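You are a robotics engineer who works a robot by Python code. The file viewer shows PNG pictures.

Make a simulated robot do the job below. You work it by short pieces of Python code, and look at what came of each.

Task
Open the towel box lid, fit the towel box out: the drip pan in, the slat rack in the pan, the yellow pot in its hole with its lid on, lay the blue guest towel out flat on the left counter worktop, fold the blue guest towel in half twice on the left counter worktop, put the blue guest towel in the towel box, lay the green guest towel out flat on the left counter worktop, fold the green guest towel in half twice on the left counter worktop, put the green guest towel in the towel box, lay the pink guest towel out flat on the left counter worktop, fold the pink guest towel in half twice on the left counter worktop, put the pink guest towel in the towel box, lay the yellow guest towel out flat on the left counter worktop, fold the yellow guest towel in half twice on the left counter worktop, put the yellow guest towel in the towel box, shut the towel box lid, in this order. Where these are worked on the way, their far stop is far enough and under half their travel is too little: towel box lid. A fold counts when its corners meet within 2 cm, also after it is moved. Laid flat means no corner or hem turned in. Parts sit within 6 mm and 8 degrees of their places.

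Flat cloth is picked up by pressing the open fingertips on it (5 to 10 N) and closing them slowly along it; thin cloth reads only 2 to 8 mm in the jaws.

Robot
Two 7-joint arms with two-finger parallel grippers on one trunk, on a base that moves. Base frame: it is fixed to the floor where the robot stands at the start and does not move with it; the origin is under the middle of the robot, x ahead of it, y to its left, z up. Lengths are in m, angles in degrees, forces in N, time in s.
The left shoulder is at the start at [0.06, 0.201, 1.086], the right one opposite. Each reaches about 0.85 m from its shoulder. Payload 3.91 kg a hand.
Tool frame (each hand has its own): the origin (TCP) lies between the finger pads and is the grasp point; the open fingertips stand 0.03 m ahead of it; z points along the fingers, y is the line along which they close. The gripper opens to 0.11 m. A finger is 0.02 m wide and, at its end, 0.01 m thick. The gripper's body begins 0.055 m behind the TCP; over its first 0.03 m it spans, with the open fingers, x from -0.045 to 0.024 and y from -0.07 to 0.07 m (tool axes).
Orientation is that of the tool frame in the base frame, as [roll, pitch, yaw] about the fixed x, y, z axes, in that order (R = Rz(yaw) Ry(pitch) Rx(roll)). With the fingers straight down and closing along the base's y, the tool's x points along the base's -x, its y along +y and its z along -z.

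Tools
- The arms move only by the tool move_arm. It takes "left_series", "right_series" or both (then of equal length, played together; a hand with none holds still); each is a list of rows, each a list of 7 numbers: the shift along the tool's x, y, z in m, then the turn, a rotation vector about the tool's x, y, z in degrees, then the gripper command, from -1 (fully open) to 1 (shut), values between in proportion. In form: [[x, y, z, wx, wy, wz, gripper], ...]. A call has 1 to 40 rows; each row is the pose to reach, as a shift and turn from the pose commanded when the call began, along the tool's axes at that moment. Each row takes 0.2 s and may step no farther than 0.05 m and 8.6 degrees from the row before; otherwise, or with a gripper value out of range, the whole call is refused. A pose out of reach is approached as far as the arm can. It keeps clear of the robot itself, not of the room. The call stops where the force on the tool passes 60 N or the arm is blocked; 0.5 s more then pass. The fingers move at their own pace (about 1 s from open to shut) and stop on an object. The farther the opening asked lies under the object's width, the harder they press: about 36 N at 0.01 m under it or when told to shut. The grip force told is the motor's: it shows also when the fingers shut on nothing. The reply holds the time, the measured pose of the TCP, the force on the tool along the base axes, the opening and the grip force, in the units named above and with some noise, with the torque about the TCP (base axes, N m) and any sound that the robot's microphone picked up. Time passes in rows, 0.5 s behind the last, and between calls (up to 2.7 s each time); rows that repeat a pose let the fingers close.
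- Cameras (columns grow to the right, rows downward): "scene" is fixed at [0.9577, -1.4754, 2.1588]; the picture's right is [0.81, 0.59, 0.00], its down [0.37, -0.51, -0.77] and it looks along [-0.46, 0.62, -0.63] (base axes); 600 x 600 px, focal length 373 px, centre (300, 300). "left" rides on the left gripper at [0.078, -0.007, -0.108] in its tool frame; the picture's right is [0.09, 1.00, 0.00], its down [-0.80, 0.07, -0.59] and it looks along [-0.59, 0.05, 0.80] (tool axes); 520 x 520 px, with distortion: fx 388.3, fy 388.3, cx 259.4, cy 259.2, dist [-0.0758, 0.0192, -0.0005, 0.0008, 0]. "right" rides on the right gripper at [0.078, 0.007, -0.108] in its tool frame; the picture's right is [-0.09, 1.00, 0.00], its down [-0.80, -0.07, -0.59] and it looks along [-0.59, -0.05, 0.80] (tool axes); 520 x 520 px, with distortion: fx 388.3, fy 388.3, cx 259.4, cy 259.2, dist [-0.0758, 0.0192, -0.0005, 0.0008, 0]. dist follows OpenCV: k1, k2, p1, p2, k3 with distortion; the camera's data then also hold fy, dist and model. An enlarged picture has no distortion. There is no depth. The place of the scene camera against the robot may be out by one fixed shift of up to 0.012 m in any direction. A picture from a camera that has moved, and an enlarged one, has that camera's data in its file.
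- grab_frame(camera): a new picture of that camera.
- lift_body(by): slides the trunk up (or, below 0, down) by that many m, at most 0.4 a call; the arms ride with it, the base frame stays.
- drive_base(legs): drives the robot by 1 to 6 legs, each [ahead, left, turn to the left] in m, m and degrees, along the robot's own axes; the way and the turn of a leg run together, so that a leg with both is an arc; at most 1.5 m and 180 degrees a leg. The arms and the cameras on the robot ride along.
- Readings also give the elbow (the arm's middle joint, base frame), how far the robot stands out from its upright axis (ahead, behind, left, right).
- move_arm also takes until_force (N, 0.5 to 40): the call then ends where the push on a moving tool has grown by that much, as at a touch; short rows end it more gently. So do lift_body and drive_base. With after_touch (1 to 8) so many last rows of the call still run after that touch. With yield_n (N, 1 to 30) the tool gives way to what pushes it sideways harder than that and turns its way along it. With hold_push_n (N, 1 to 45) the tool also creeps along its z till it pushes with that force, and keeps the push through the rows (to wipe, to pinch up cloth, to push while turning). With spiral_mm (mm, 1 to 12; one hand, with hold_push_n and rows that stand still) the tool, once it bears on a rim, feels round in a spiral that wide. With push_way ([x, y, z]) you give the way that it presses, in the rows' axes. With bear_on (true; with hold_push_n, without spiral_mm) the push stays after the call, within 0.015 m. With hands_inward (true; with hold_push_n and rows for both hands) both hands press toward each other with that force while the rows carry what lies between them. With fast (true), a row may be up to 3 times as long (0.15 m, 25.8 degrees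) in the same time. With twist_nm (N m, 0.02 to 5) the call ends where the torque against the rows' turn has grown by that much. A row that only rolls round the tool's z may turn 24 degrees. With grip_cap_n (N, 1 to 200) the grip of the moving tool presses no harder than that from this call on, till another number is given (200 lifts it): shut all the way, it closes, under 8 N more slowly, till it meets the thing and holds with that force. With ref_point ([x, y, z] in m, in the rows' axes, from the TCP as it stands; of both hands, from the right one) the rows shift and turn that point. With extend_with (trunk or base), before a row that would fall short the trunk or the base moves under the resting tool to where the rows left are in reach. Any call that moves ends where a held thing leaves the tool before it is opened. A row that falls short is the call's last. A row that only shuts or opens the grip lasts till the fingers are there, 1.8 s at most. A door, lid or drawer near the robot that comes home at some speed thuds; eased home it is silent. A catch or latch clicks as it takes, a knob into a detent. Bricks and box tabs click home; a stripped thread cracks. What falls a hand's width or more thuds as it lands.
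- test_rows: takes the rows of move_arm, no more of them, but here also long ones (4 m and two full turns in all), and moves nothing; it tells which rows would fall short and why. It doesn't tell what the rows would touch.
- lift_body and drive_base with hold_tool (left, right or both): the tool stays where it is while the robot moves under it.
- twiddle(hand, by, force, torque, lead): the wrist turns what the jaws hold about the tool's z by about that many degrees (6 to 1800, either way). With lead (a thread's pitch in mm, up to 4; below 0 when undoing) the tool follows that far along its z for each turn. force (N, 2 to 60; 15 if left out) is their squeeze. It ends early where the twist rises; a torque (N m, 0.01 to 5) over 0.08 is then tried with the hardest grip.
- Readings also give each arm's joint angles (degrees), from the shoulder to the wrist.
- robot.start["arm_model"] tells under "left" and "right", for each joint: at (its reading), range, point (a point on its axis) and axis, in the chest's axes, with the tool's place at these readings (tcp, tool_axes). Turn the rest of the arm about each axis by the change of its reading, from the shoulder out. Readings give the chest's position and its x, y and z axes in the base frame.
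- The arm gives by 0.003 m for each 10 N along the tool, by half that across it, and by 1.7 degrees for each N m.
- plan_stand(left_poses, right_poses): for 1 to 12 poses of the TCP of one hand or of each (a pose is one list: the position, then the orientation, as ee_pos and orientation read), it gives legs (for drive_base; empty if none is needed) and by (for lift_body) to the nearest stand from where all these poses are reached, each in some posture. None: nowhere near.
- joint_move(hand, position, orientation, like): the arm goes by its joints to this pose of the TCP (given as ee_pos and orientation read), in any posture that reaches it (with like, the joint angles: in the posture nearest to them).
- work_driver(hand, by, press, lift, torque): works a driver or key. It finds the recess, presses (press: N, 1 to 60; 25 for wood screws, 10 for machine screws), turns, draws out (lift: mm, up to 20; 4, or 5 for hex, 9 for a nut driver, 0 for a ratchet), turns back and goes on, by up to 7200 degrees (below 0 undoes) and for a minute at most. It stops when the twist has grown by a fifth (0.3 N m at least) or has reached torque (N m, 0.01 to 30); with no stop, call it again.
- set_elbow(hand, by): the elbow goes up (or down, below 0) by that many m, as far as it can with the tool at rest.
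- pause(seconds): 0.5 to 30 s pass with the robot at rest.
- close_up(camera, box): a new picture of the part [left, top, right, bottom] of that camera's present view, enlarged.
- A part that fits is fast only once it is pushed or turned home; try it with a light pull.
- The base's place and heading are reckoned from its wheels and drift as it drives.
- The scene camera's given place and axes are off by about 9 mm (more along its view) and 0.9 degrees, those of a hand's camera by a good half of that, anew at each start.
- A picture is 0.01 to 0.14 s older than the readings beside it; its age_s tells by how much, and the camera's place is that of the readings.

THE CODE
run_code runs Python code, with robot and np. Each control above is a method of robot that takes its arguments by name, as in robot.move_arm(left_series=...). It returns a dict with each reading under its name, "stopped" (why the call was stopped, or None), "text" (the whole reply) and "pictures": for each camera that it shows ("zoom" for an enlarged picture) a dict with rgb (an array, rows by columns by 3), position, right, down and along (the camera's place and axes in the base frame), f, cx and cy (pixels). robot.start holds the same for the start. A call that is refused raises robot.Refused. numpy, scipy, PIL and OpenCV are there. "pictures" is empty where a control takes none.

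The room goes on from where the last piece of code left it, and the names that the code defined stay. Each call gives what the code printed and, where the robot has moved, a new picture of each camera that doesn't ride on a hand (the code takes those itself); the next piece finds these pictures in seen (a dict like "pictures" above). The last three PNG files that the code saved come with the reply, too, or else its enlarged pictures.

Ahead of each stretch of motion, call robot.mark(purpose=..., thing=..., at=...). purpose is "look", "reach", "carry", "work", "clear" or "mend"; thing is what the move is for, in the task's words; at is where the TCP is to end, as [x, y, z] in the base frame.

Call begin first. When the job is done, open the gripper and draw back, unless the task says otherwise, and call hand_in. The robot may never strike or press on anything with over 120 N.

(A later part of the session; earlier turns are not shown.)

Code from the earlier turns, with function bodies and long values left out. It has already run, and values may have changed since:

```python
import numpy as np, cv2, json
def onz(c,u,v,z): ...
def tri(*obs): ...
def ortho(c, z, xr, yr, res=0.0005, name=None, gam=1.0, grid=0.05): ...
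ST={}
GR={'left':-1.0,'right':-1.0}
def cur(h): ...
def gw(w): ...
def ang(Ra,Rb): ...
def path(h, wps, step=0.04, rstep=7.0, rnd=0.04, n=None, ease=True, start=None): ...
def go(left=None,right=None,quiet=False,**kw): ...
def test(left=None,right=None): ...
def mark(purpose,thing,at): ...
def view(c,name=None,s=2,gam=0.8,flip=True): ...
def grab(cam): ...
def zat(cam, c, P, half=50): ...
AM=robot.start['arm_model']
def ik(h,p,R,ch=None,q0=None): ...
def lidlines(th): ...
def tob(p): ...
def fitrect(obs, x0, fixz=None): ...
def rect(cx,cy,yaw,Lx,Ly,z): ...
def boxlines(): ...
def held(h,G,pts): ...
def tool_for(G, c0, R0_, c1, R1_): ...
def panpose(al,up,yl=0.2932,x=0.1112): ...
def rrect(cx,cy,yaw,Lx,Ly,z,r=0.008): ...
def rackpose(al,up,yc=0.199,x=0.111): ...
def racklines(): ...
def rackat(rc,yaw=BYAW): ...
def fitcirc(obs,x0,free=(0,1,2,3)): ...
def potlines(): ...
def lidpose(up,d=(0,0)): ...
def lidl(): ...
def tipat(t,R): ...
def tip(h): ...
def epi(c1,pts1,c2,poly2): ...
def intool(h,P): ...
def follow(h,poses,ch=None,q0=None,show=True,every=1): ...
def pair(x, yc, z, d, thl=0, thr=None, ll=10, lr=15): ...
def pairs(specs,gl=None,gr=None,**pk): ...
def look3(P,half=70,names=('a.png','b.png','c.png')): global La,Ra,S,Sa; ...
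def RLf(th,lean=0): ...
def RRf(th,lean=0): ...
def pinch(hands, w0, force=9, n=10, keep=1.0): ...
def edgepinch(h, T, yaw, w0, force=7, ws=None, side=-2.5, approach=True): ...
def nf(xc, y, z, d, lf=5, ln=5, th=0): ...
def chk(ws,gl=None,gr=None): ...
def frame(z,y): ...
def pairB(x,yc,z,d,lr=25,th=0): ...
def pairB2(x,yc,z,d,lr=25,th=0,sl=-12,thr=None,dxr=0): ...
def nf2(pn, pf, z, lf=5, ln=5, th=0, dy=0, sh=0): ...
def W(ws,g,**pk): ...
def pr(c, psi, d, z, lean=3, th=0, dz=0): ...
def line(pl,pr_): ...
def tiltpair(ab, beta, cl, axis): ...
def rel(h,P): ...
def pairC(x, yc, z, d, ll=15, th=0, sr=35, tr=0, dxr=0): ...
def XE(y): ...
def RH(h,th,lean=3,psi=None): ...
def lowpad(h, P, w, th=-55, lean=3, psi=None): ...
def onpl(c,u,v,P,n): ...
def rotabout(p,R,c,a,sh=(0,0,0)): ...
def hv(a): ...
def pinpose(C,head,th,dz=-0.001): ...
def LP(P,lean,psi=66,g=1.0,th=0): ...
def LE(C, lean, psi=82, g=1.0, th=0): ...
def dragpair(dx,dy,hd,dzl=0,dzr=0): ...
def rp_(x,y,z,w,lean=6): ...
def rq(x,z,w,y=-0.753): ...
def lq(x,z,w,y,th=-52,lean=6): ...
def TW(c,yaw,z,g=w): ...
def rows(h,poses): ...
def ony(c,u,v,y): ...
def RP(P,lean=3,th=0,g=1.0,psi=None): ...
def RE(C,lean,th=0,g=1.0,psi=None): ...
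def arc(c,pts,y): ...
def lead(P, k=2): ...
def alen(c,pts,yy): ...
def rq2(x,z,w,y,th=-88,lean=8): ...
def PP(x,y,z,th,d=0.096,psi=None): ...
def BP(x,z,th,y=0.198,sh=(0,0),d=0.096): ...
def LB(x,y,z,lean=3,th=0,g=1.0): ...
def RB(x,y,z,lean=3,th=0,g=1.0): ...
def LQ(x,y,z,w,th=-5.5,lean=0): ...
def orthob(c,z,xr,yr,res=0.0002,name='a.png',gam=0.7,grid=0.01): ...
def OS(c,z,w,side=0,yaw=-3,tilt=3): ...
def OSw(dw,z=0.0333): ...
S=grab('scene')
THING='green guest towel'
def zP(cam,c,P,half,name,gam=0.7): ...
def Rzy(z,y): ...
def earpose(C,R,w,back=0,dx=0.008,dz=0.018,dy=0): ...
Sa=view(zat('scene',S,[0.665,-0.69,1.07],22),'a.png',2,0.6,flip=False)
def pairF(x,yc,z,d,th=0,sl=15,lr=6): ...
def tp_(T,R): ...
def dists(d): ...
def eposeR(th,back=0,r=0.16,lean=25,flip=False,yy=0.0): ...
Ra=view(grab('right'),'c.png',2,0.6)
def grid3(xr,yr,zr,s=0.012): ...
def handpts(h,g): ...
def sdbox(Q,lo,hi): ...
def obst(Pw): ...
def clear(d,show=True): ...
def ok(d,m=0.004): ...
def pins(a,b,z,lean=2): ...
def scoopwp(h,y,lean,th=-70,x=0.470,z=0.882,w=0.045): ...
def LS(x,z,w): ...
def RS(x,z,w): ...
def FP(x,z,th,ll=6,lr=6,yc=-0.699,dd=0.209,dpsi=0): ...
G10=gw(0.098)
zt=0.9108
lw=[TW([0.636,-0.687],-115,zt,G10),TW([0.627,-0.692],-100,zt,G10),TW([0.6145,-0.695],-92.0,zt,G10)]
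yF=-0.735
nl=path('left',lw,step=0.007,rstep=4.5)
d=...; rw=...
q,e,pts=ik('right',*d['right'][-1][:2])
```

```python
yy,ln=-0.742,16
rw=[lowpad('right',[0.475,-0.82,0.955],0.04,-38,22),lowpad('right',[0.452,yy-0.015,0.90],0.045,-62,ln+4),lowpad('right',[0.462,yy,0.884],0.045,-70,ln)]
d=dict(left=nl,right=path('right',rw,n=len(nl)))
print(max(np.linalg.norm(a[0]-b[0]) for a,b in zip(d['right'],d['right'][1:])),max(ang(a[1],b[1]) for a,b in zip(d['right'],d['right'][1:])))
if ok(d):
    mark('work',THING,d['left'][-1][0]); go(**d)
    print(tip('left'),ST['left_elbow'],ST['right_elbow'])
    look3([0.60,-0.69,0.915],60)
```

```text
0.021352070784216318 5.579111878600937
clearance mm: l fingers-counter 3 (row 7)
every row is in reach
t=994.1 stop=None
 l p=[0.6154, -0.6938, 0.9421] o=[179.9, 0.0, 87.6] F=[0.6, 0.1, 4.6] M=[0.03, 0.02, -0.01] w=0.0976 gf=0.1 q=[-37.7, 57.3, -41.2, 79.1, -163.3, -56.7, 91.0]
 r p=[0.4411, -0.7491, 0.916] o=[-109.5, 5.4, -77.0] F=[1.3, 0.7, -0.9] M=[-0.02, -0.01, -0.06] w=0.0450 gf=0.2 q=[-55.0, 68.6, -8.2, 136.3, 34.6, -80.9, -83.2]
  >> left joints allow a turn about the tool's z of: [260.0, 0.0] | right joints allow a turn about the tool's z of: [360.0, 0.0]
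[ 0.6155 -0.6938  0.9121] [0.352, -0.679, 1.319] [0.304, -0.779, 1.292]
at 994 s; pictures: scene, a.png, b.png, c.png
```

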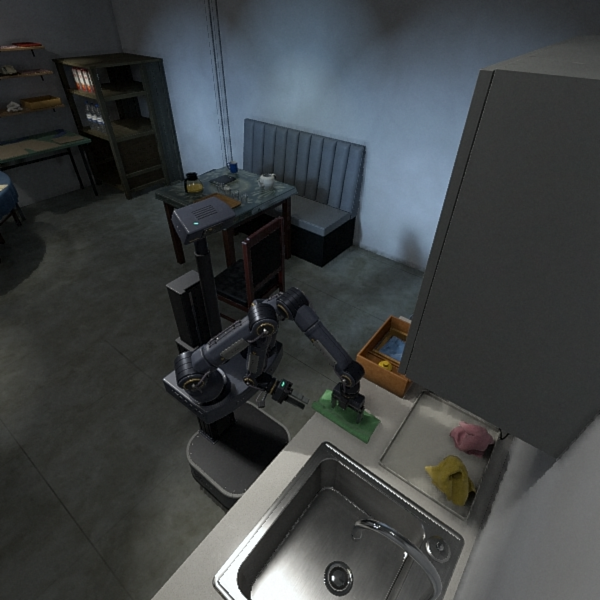

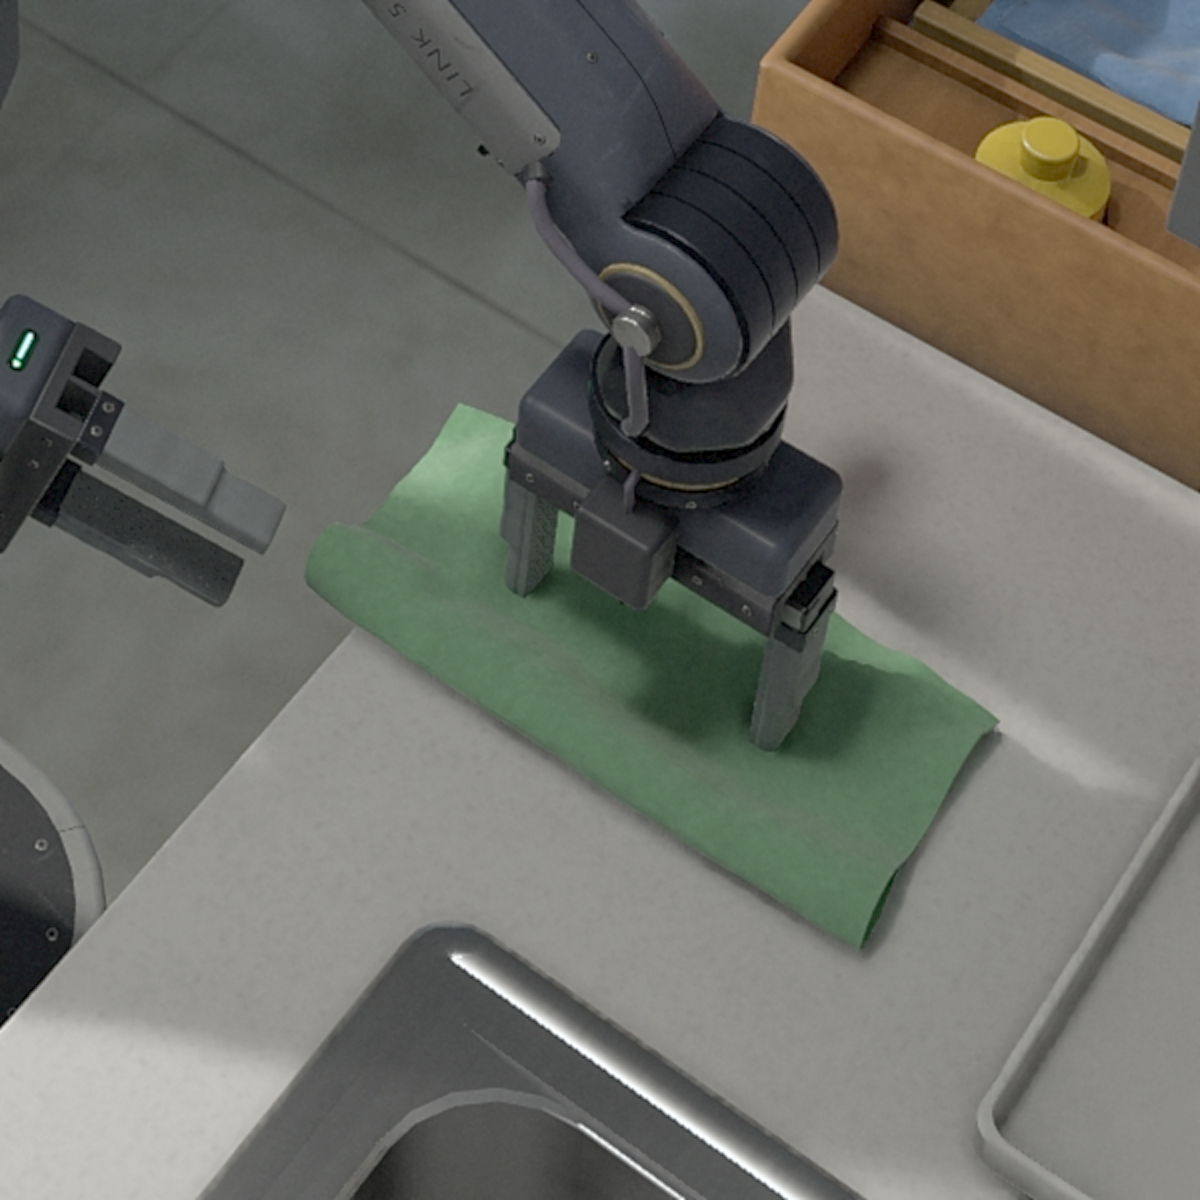

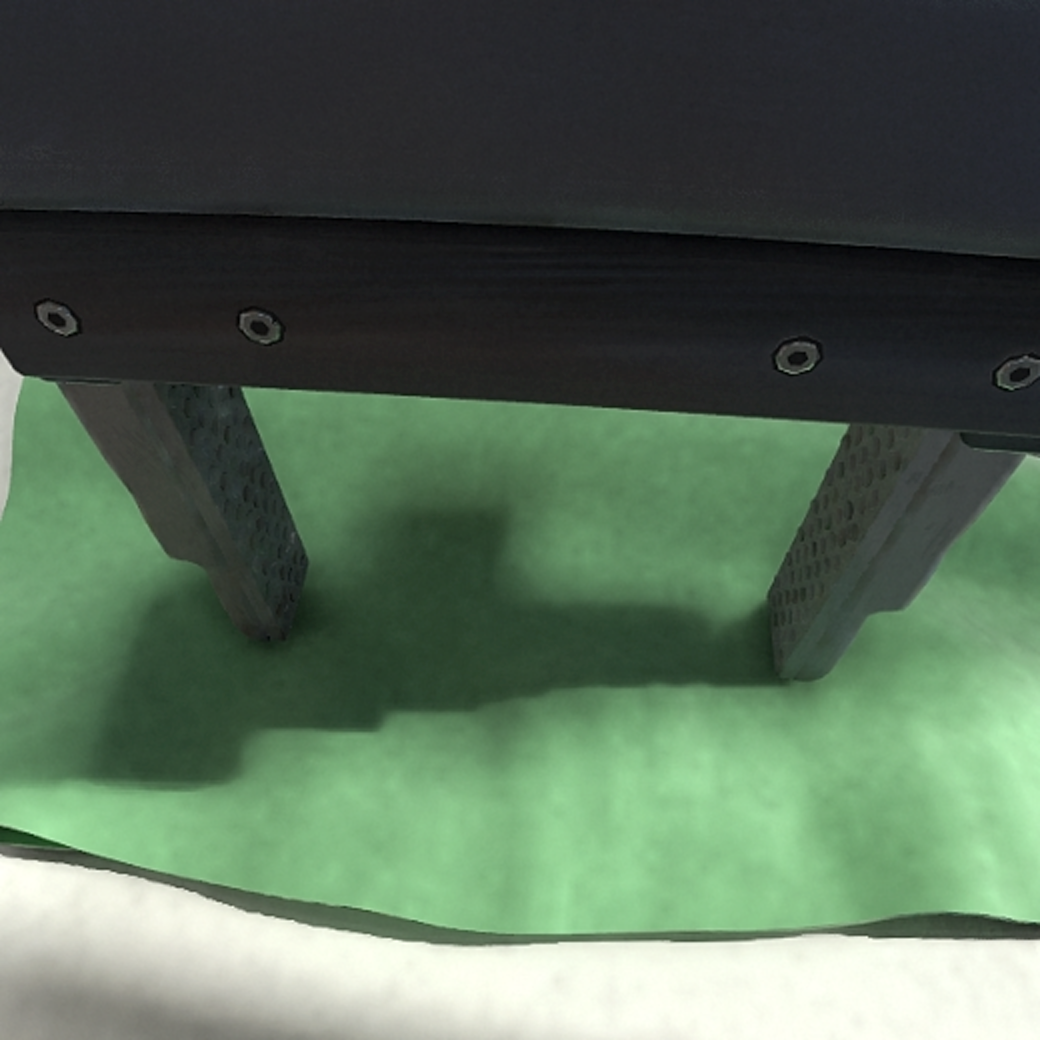

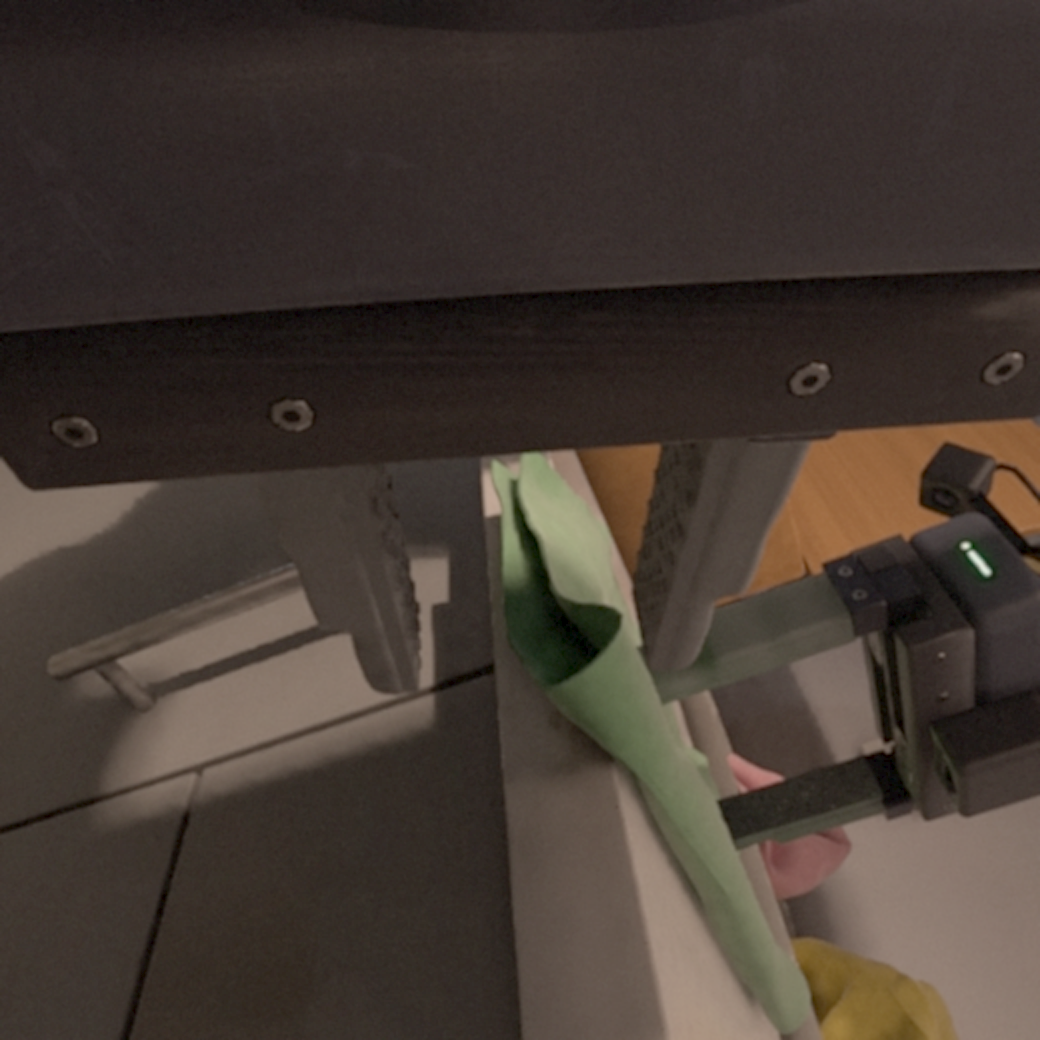

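```python
print('Ktop',tri((Sa,460,404),(Ra,523,456)))
print('F',tri((Sa,306,575),(Ra,550,688)))
print('Ffar',tri((Sa,862,948),(Ra,786,1034)))
print('Kfar',onz(Sa,998,722,0.925), tri((Sa,998,722),(Ra,708,764)))
# own fingertip check
print(onz(Sa,770,748,0.9125), onz(Sa,525,596,0.9125))
ortho(Sa,0.922,(0.46,0.78),(-0.80,-0.58),0.0003,'a.png',0.6,0.02)
Rz1=zP('right',Ra,[0.495,-0.72,0.915],170,'b.png',0.6)
for y in (-0.745,-0.735,-0.72): print(y,[ony(Ra,u,v,y).round(4) for u,v in((510,640),(550,688),(620,620))])
```

```text
Ktop (array([ 0.4986, -0.6354,  0.9043]), [0.0016, 0.0016])
F (array([ 0.4935, -0.7372,  0.9017]), [0.0023, 0.0023])
Ffar (array([ 0.7471, -0.7549,  0.9158]), [0.0022, 0.0022])
Kfar [ 0.747  -0.6525  0.925 ] (array([ 0.7394, -0.6328,  0.9142]), [0.0114, 0.0114])
[ 0.6812 -0.7048  0.9125] [ 0.5724 -0.7033  0.9125]
-0.745 [array([ 0.4625, -0.745 ,  0.9041]), array([ 0.4808, -0.745 ,  0.906 ]), array([ 0.4675, -0.745 ,  0.926 ])]
-0.735 [array([ 0.4732, -0.735 ,  0.9007]), array([ 0.4933, -0.735 ,  0.9028]), array([ 0.4787, -0.735 ,  0.9247])]
-0.72 [array([ 0.4893, -0.72  ,  0.8956]), array([ 0.512 , -0.72  ,  0.8979]), array([ 0.4955, -0.72  ,  0.9227])]
at 994 s; pictures: a.png, b.png
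```

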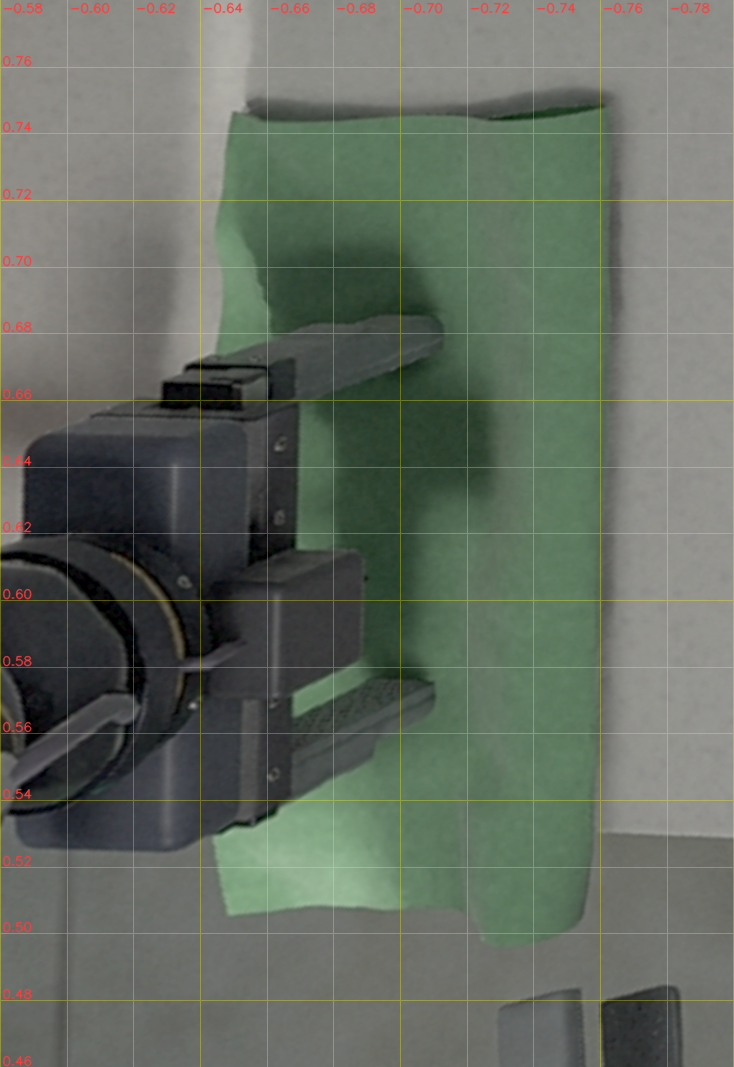

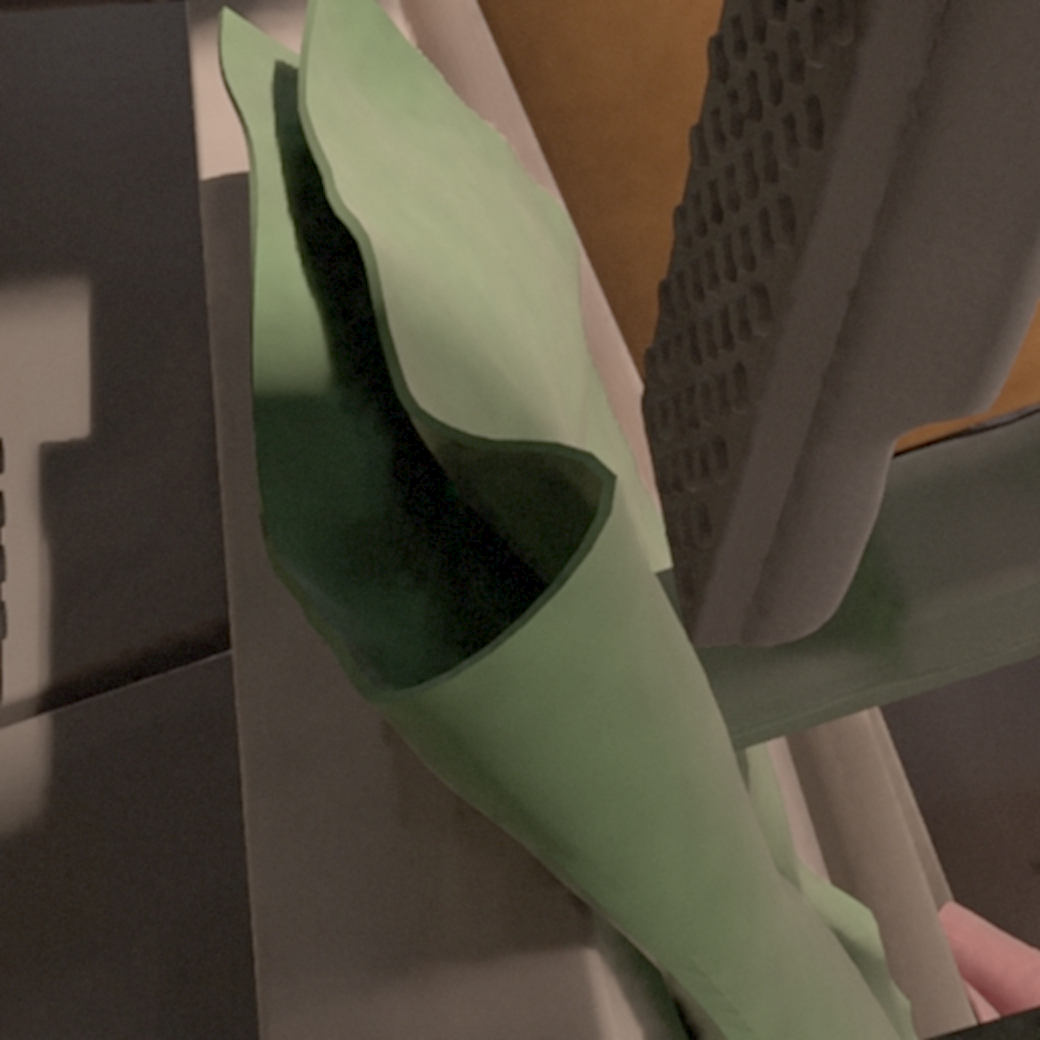

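```python
yF=-0.733
rw=[lowpad('right',[0.476,yF-0.002,0.879],0.056,-70,12),lowpad('right',[0.5125,yF,0.879],0.056,-70,10)]
P1=path('right',rw,step=0.012)
P1=[(p,R,gw(0.056)) for p,R,g in P1]
P1=[P1[0]]+P1
rw2=[lowpad('right',[0.514,yF,0.897],0.036,-70,10),lowpad('right',[0.514,yF,0.909],0.014,-70,10)]
P2=lead(path('right',rw2,step=0.004,start=P1[-1]),2)
d=dict(right=P1+P2); print(len(d['right']))
if ok(dict(left=[cur('left')+(GR['left'],)]*len(d['right']),right=d['right'])):
    mark('reach',THING,d['right'][-1][0]); go(right=P1)
    Ra1=view(grab('right'),'a.png',2,0.6)
    print(ST['left_elbow'],ST['right_elbow'])
```

```text
12
clearance mm: l fingers-counter 3 (row 0), r fingers-counter 2 (row 9), lr hand-hand 25 (row 6)
every row is in reach
t=996.1 stop=None
 r p=[0.4943, -0.7368, 0.9161] o=[-110.0, 3.7, -82.9] F=[1.3, 0.7, -0.8] M=[-0.04, 0.0, -0.09] w=0.0562 gf=0.0 q=[-53.5, 66.9, -10.2, 126.1, 39.6, -70.6, -90.9]
  >> right joints allow a turn about the tool's z of: [360.0, -10.0]
[0.352, -0.678, 1.319] [0.308, -0.79, 1.298]
at 996 s; pictures: scene, a.png
```

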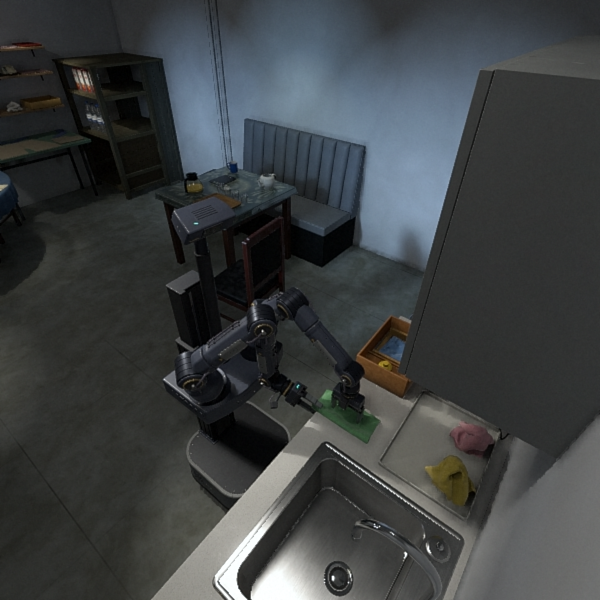

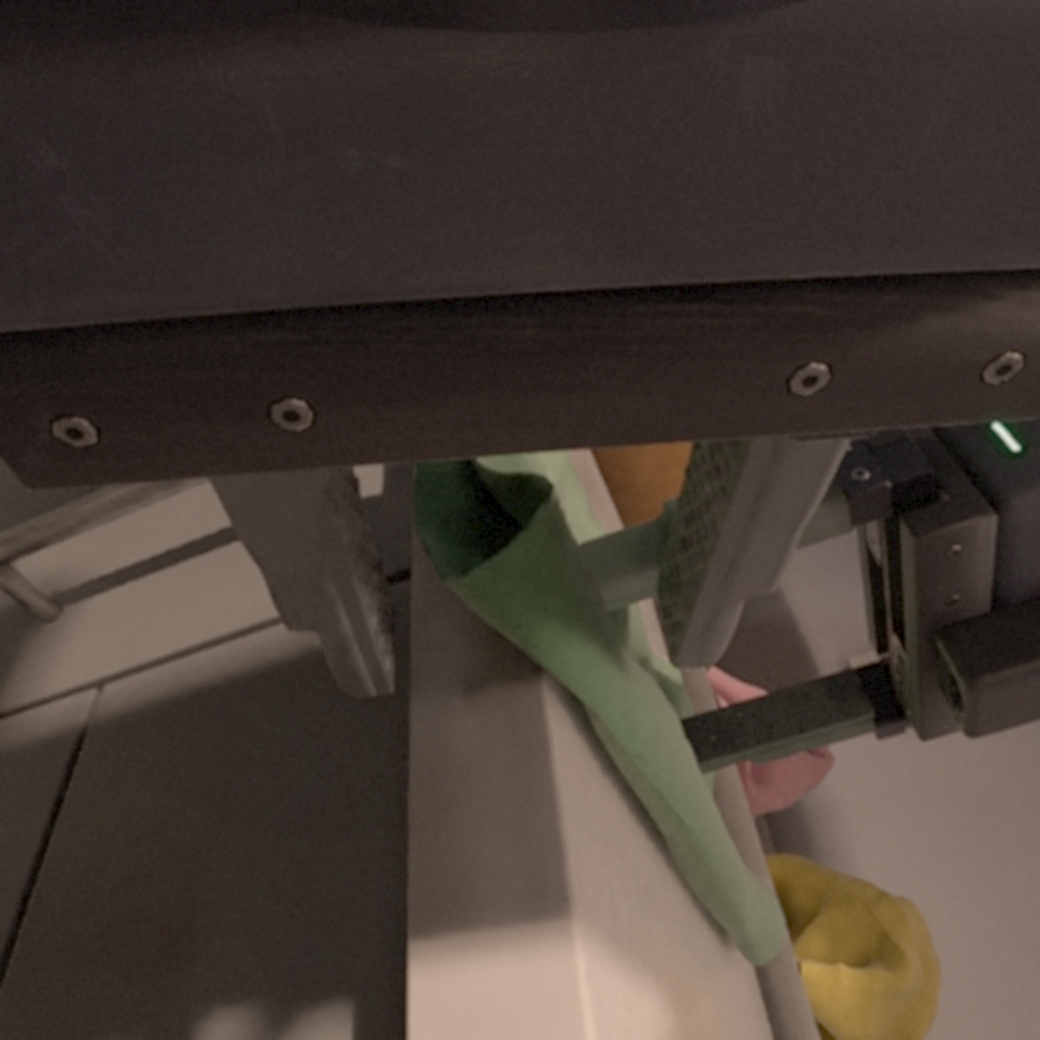

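```python
print('F',tri((Ra,550,688),(Ra1,445,582)), tri((Ra,620,620),(Ra1,552,490)))
go(right=P2)
Ra2=view(grab('right'),'a.png',2,0.6)
Sz=view(zat('scene',S,[0.51,-0.70,0.915],28),'b.png',2,0.6,flip=False)
```

```text
F (array([ 0.4813, -0.7454,  0.9056]), [0.0007, 0.0007]) (array([ 0.4926, -0.7225,  0.9231]), [0.0, 0.0])
t=998.0 stop=None
 r p=[0.4884, -0.7377, 0.9262] o=[-110.1, 3.8, -82.9] F=[1.5, 0.7, -0.8] M=[-0.04, 0.02, -0.09] w=0.0140 gf=0.1 q=[-53.8, 64.8, -9.2, 127.6, 40.5, -70.6, -92.1]
  >> right joints allow a turn about the tool's z of: [360.0, -120.0]
at 998 s; pictures: scene, a.png, b.png
```

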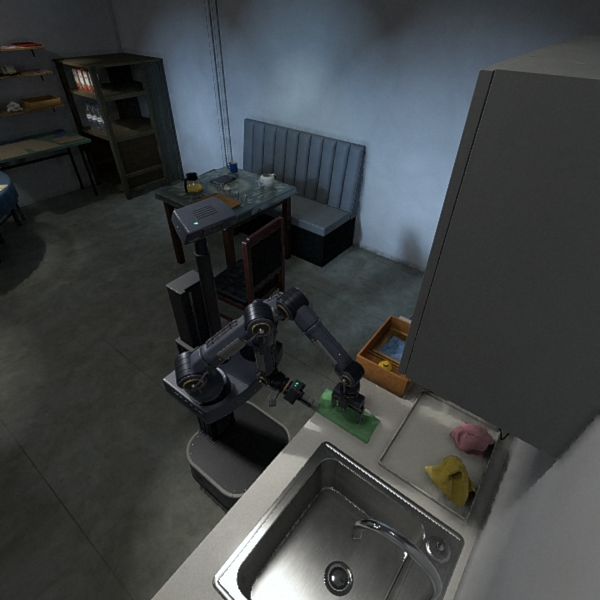

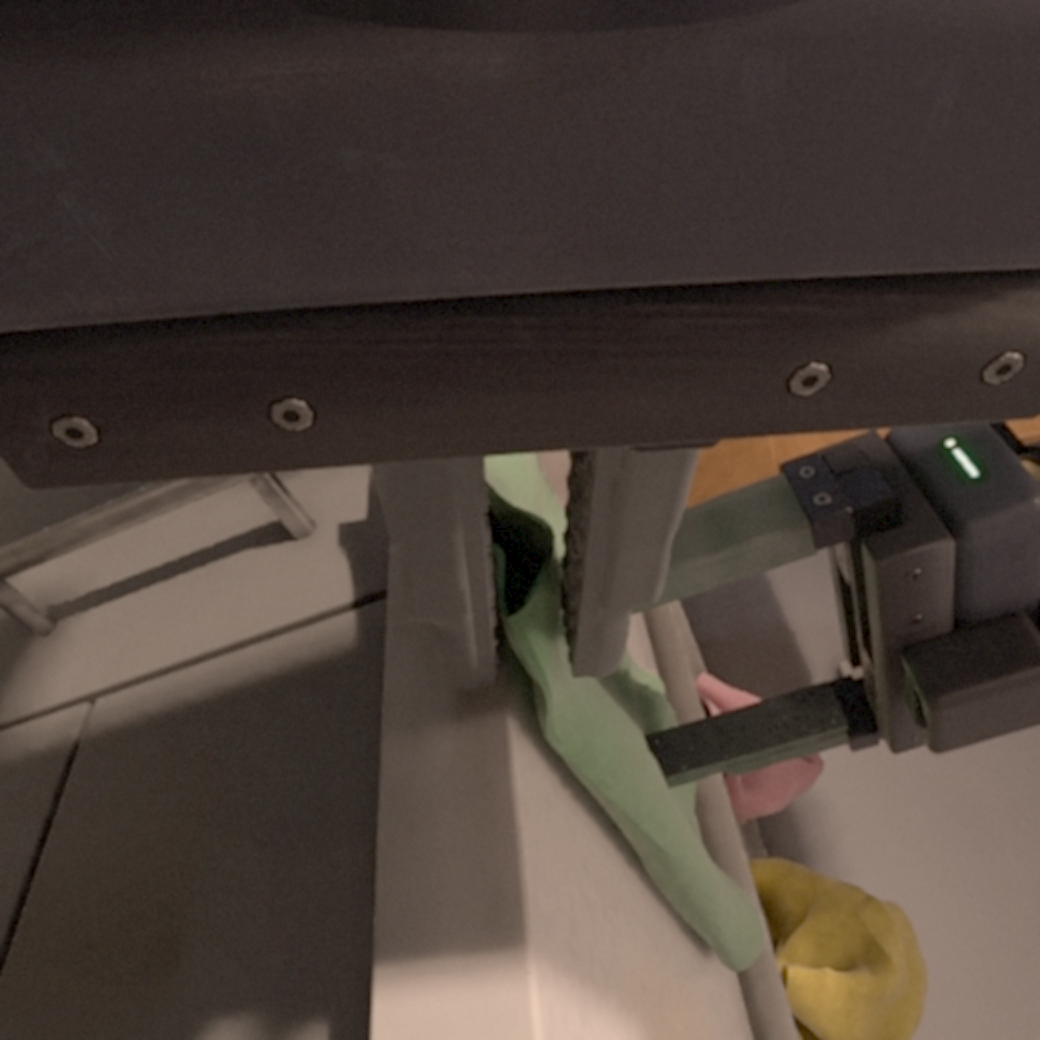

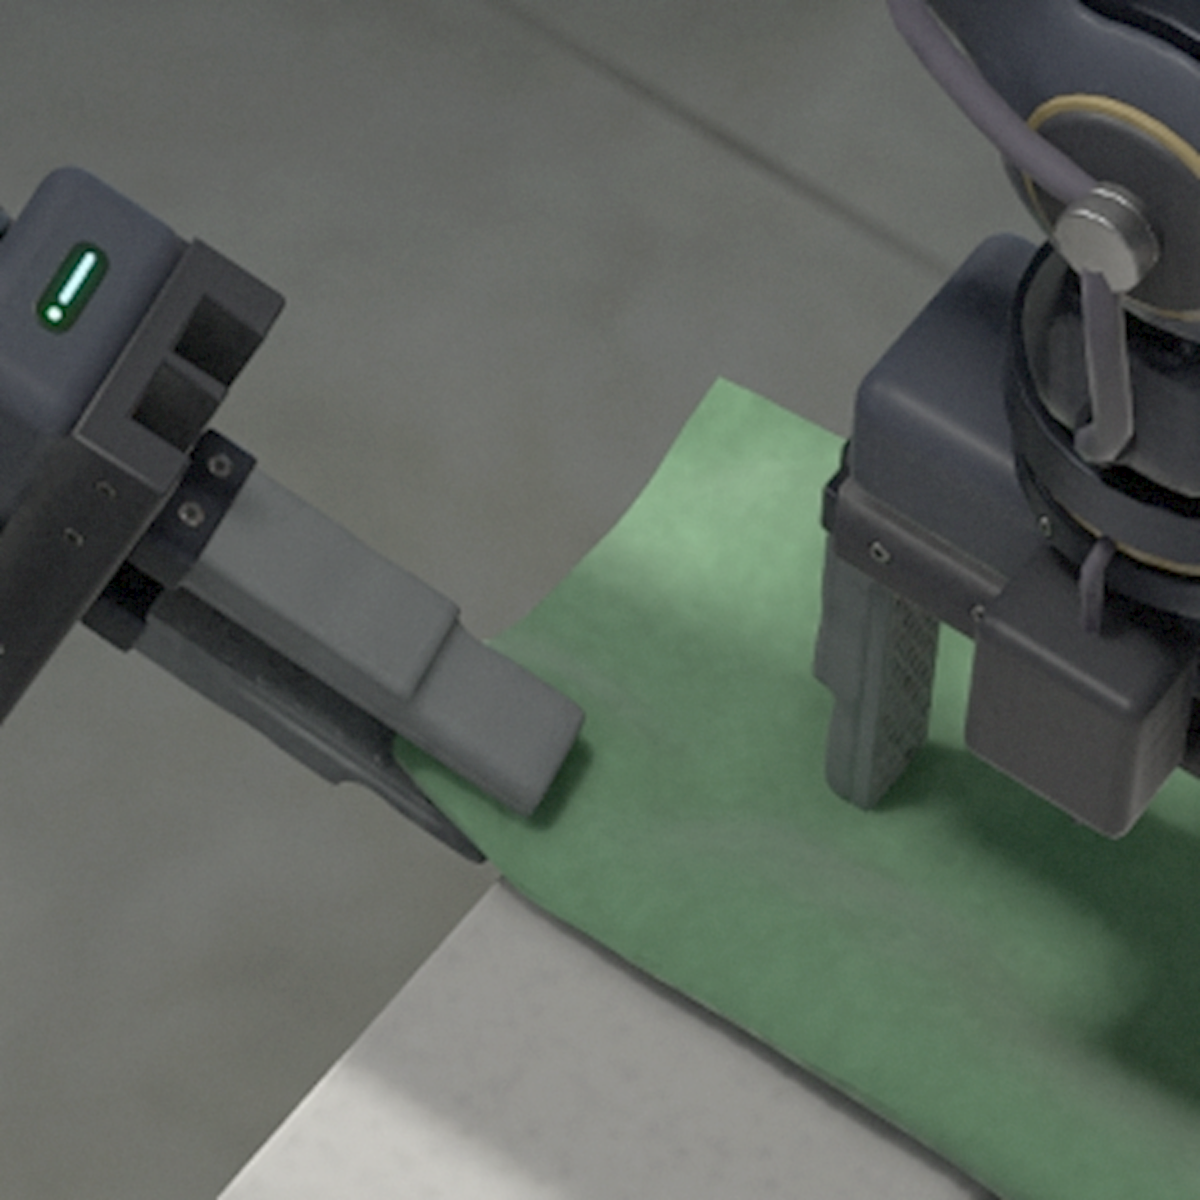

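```python
pc=lowpad('right',[0.5155,yF,0.9135],0.003,-70,10)
Pc=path('right',[(pc[0],pc[1],1.0)],n=3); Pc=[(p,R,1.0) for p,R,g in Pc]
yK=-0.645
p0,R0=cur('left')
lw=[(p0+[0,0,0.035],R0,gw(0.09)),lowpad('left',[0.53,-0.635,0.965],0.055,-22,12),lowpad('left',[0.465,-0.63,0.93],0.045,-50,17),lowpad('left',[0.452,-0.638,0.893],0.045,-66,17),lowpad('left',[0.468,yK,0.879],0.045,-70,16)]
PL=path('left',lw)
d=dict(left=PL,right=[Pc[-1]]*len(PL)); print(len(PL))
if ok(d):
    mark('reach',THING,Pc[-1][0]); go(right=Pc+[Pc[-1]])
    if ST['right_width']>0.0015:
        mark('reach',THING,PL[-1][0]); go(left=PL)
        print(ST['left_elbow'],ST['right_elbow'])
        look3([0.55,-0.69,0.915],50)
```

```text
13
clearance mm: r fingers-counter 7 (row 0)
left hand would fall short: row 11 (row 11: the arm would meet the other arm; short by 0.016 m and 6.0 degrees; another posture of the arm reaches the last pose; with extend_with the robot looks for a place from which the rows are in reach)
at 998 s; pictures: scene
```

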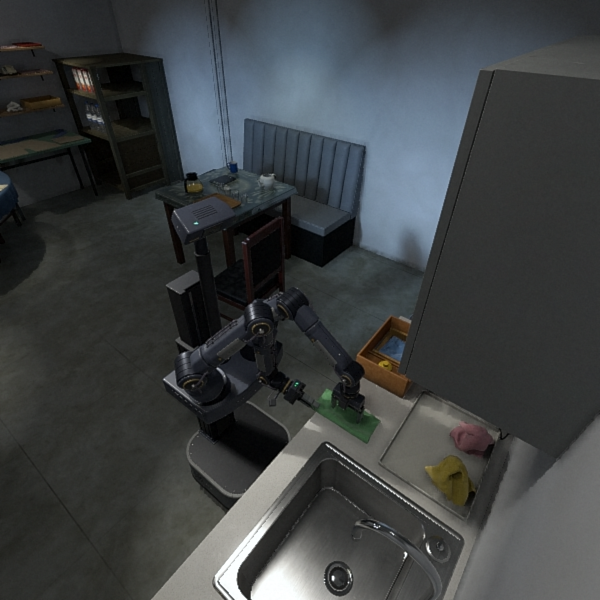

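```python
import io,contextlib
def qt(d):
    with contextlib.redirect_stdout(io.StringIO()):
        r=test(**d)
    return r['text'][:150]
for (y1,l1,y2,l2,x3,l3,th) in ((-0.635,12,-0.63,17,0.47,17,-70),(-0.62,25,-0.62,28,0.47,22,-70),(-0.62,0,-0.62,5,0.47,12,-70),(-0.60,-10,-0.60,0,0.47,12,-70),(-0.62,20,-0.62,24,0.47,22,-62),(-0.62,20,-0.62,24,0.47,16,-78)):
    lw=[(p0+[0,0,0.035],R0,gw(0.09)),lowpad('left',[0.535,y1,0.965],0.055,-22,l1),lowpad('left',[0.478,y2,0.93],0.045,-50,l2),lowpad('left',[x3,-0.638,0.893],0.045,th+4,l3+1),lowpad('left',[0.48,yK,0.879],0.045,th,l3),lowpad('left',[0.516,yK,0.879],0.045,th,l3),lowpad('left',[0.517,yK,0.909],0.014,th,l3)]
    PL=path('left',lw); print((y1,l1,y2,l2,x3,l3,th),len(PL),qt(dict(left=PL)))
```

```text
(-0.635, 12, -0.63, 17, 0.47, 17, -70) 14 every row is in reach
(-0.62, 25, -0.62, 28, 0.47, 22, -70) 16 every row is in reach
(-0.62, 0, -0.62, 5, 0.47, 12, -70) 14 left hand would fall short: row 11, 12, 13, 14 (row 11: joint 4, 5 at its end (1 is at the shoulder); short by 0.013 m and 6.0 degrees; another postur
(-0.6, -10, -0.6, 0, 0.47, 12, -70) 15 left hand would fall short: row 11, 12, 13, 14, 15 (row 11: joint 4, 5 at its end (1 is at the shoulder); short by 0.006 m and 2.0 degrees; another po
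(-0.62, 20, -0.62, 24, 0.47, 22, -62) 14 every row is in reach
(-0.62, 20, -0.62, 24, 0.47, 16, -78) 16 left hand would fall short: row 14 (row 14: the arm would meet the robot's body; short by 0.005 m and 1.0 degrees; another posture of the arm reaches
at 998 s; pictures: scene
```

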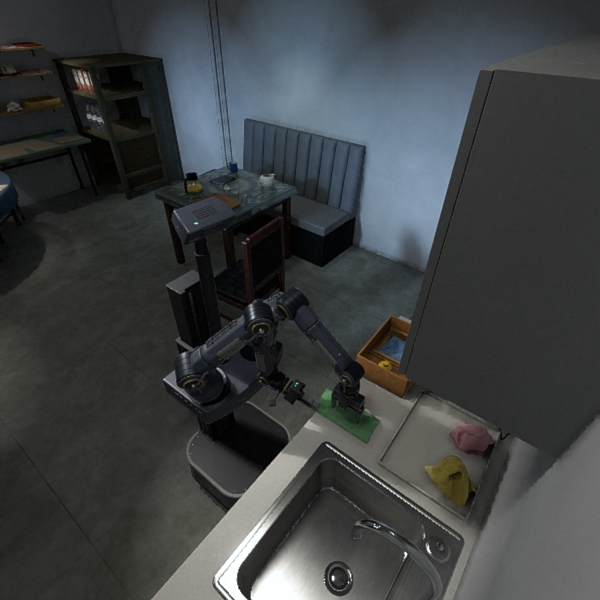

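```python
lw=[(p0+[0,0,0.035],R0,gw(0.09)),lowpad('left',[0.535,-0.635,0.965],0.055,-22,12),lowpad('left',[0.478,-0.63,0.93],0.045,-50,17),lowpad('left',[0.468,-0.638,0.893],0.045,-66,18),lowpad('left',[0.476,yK,0.879],0.045,-70,17)]
PL=path('left',lw)
d=dict(left=PL,right=[Pc[-1]]*len(PL)); print(len(PL))
if ok(d):
    mark('reach',THING,Pc[-1][0]); go(right=Pc+[Pc[-1]])
    if ST['right_width']>0.0015:
        mark('reach',THING,PL[-1][0]); go(left=PL)
        print(ST['left_elbow'],ST['right_elbow'])
        look3([0.55,-0.69,0.915],50)
```

```text
13
clearance mm: r fingers-counter 7 (row 0)
every row is in reach
t=999.6 stop=None
 r p=[0.4878, -0.737, 0.9258] o=[-110.2, 3.5, -82.8] F=[1.5, 0.5, -0.7] M=[-0.04, 0.04, -0.08] w=0.0025 gf=35.8 q=[-54.0, 64.8, -9.2, 127.5, 40.8, -70.5, -92.4]
  >> right joints allow a turn about the tool's z of: [360.0, -120.0]
t=1003.4 stop=None
 l p=[0.4576, -0.6333, 0.9091] o=[109.0, 5.6, 71.7] F=[0.1, 0.9, 0.5] M=[0.0, 0.07, -0.11] w=0.0450 gf=0.0 q=[-26.4, 73.3, -39.2, 148.0, -12.4, -105.6, -72.7]
  >> left joints allow a turn about the tool's z of: [20.0, -360.0]
[0.417, -0.682, 1.228] [0.302, -0.796, 1.308]
at 1003 s; pictures: scene, a.png, b.png, c.png
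```

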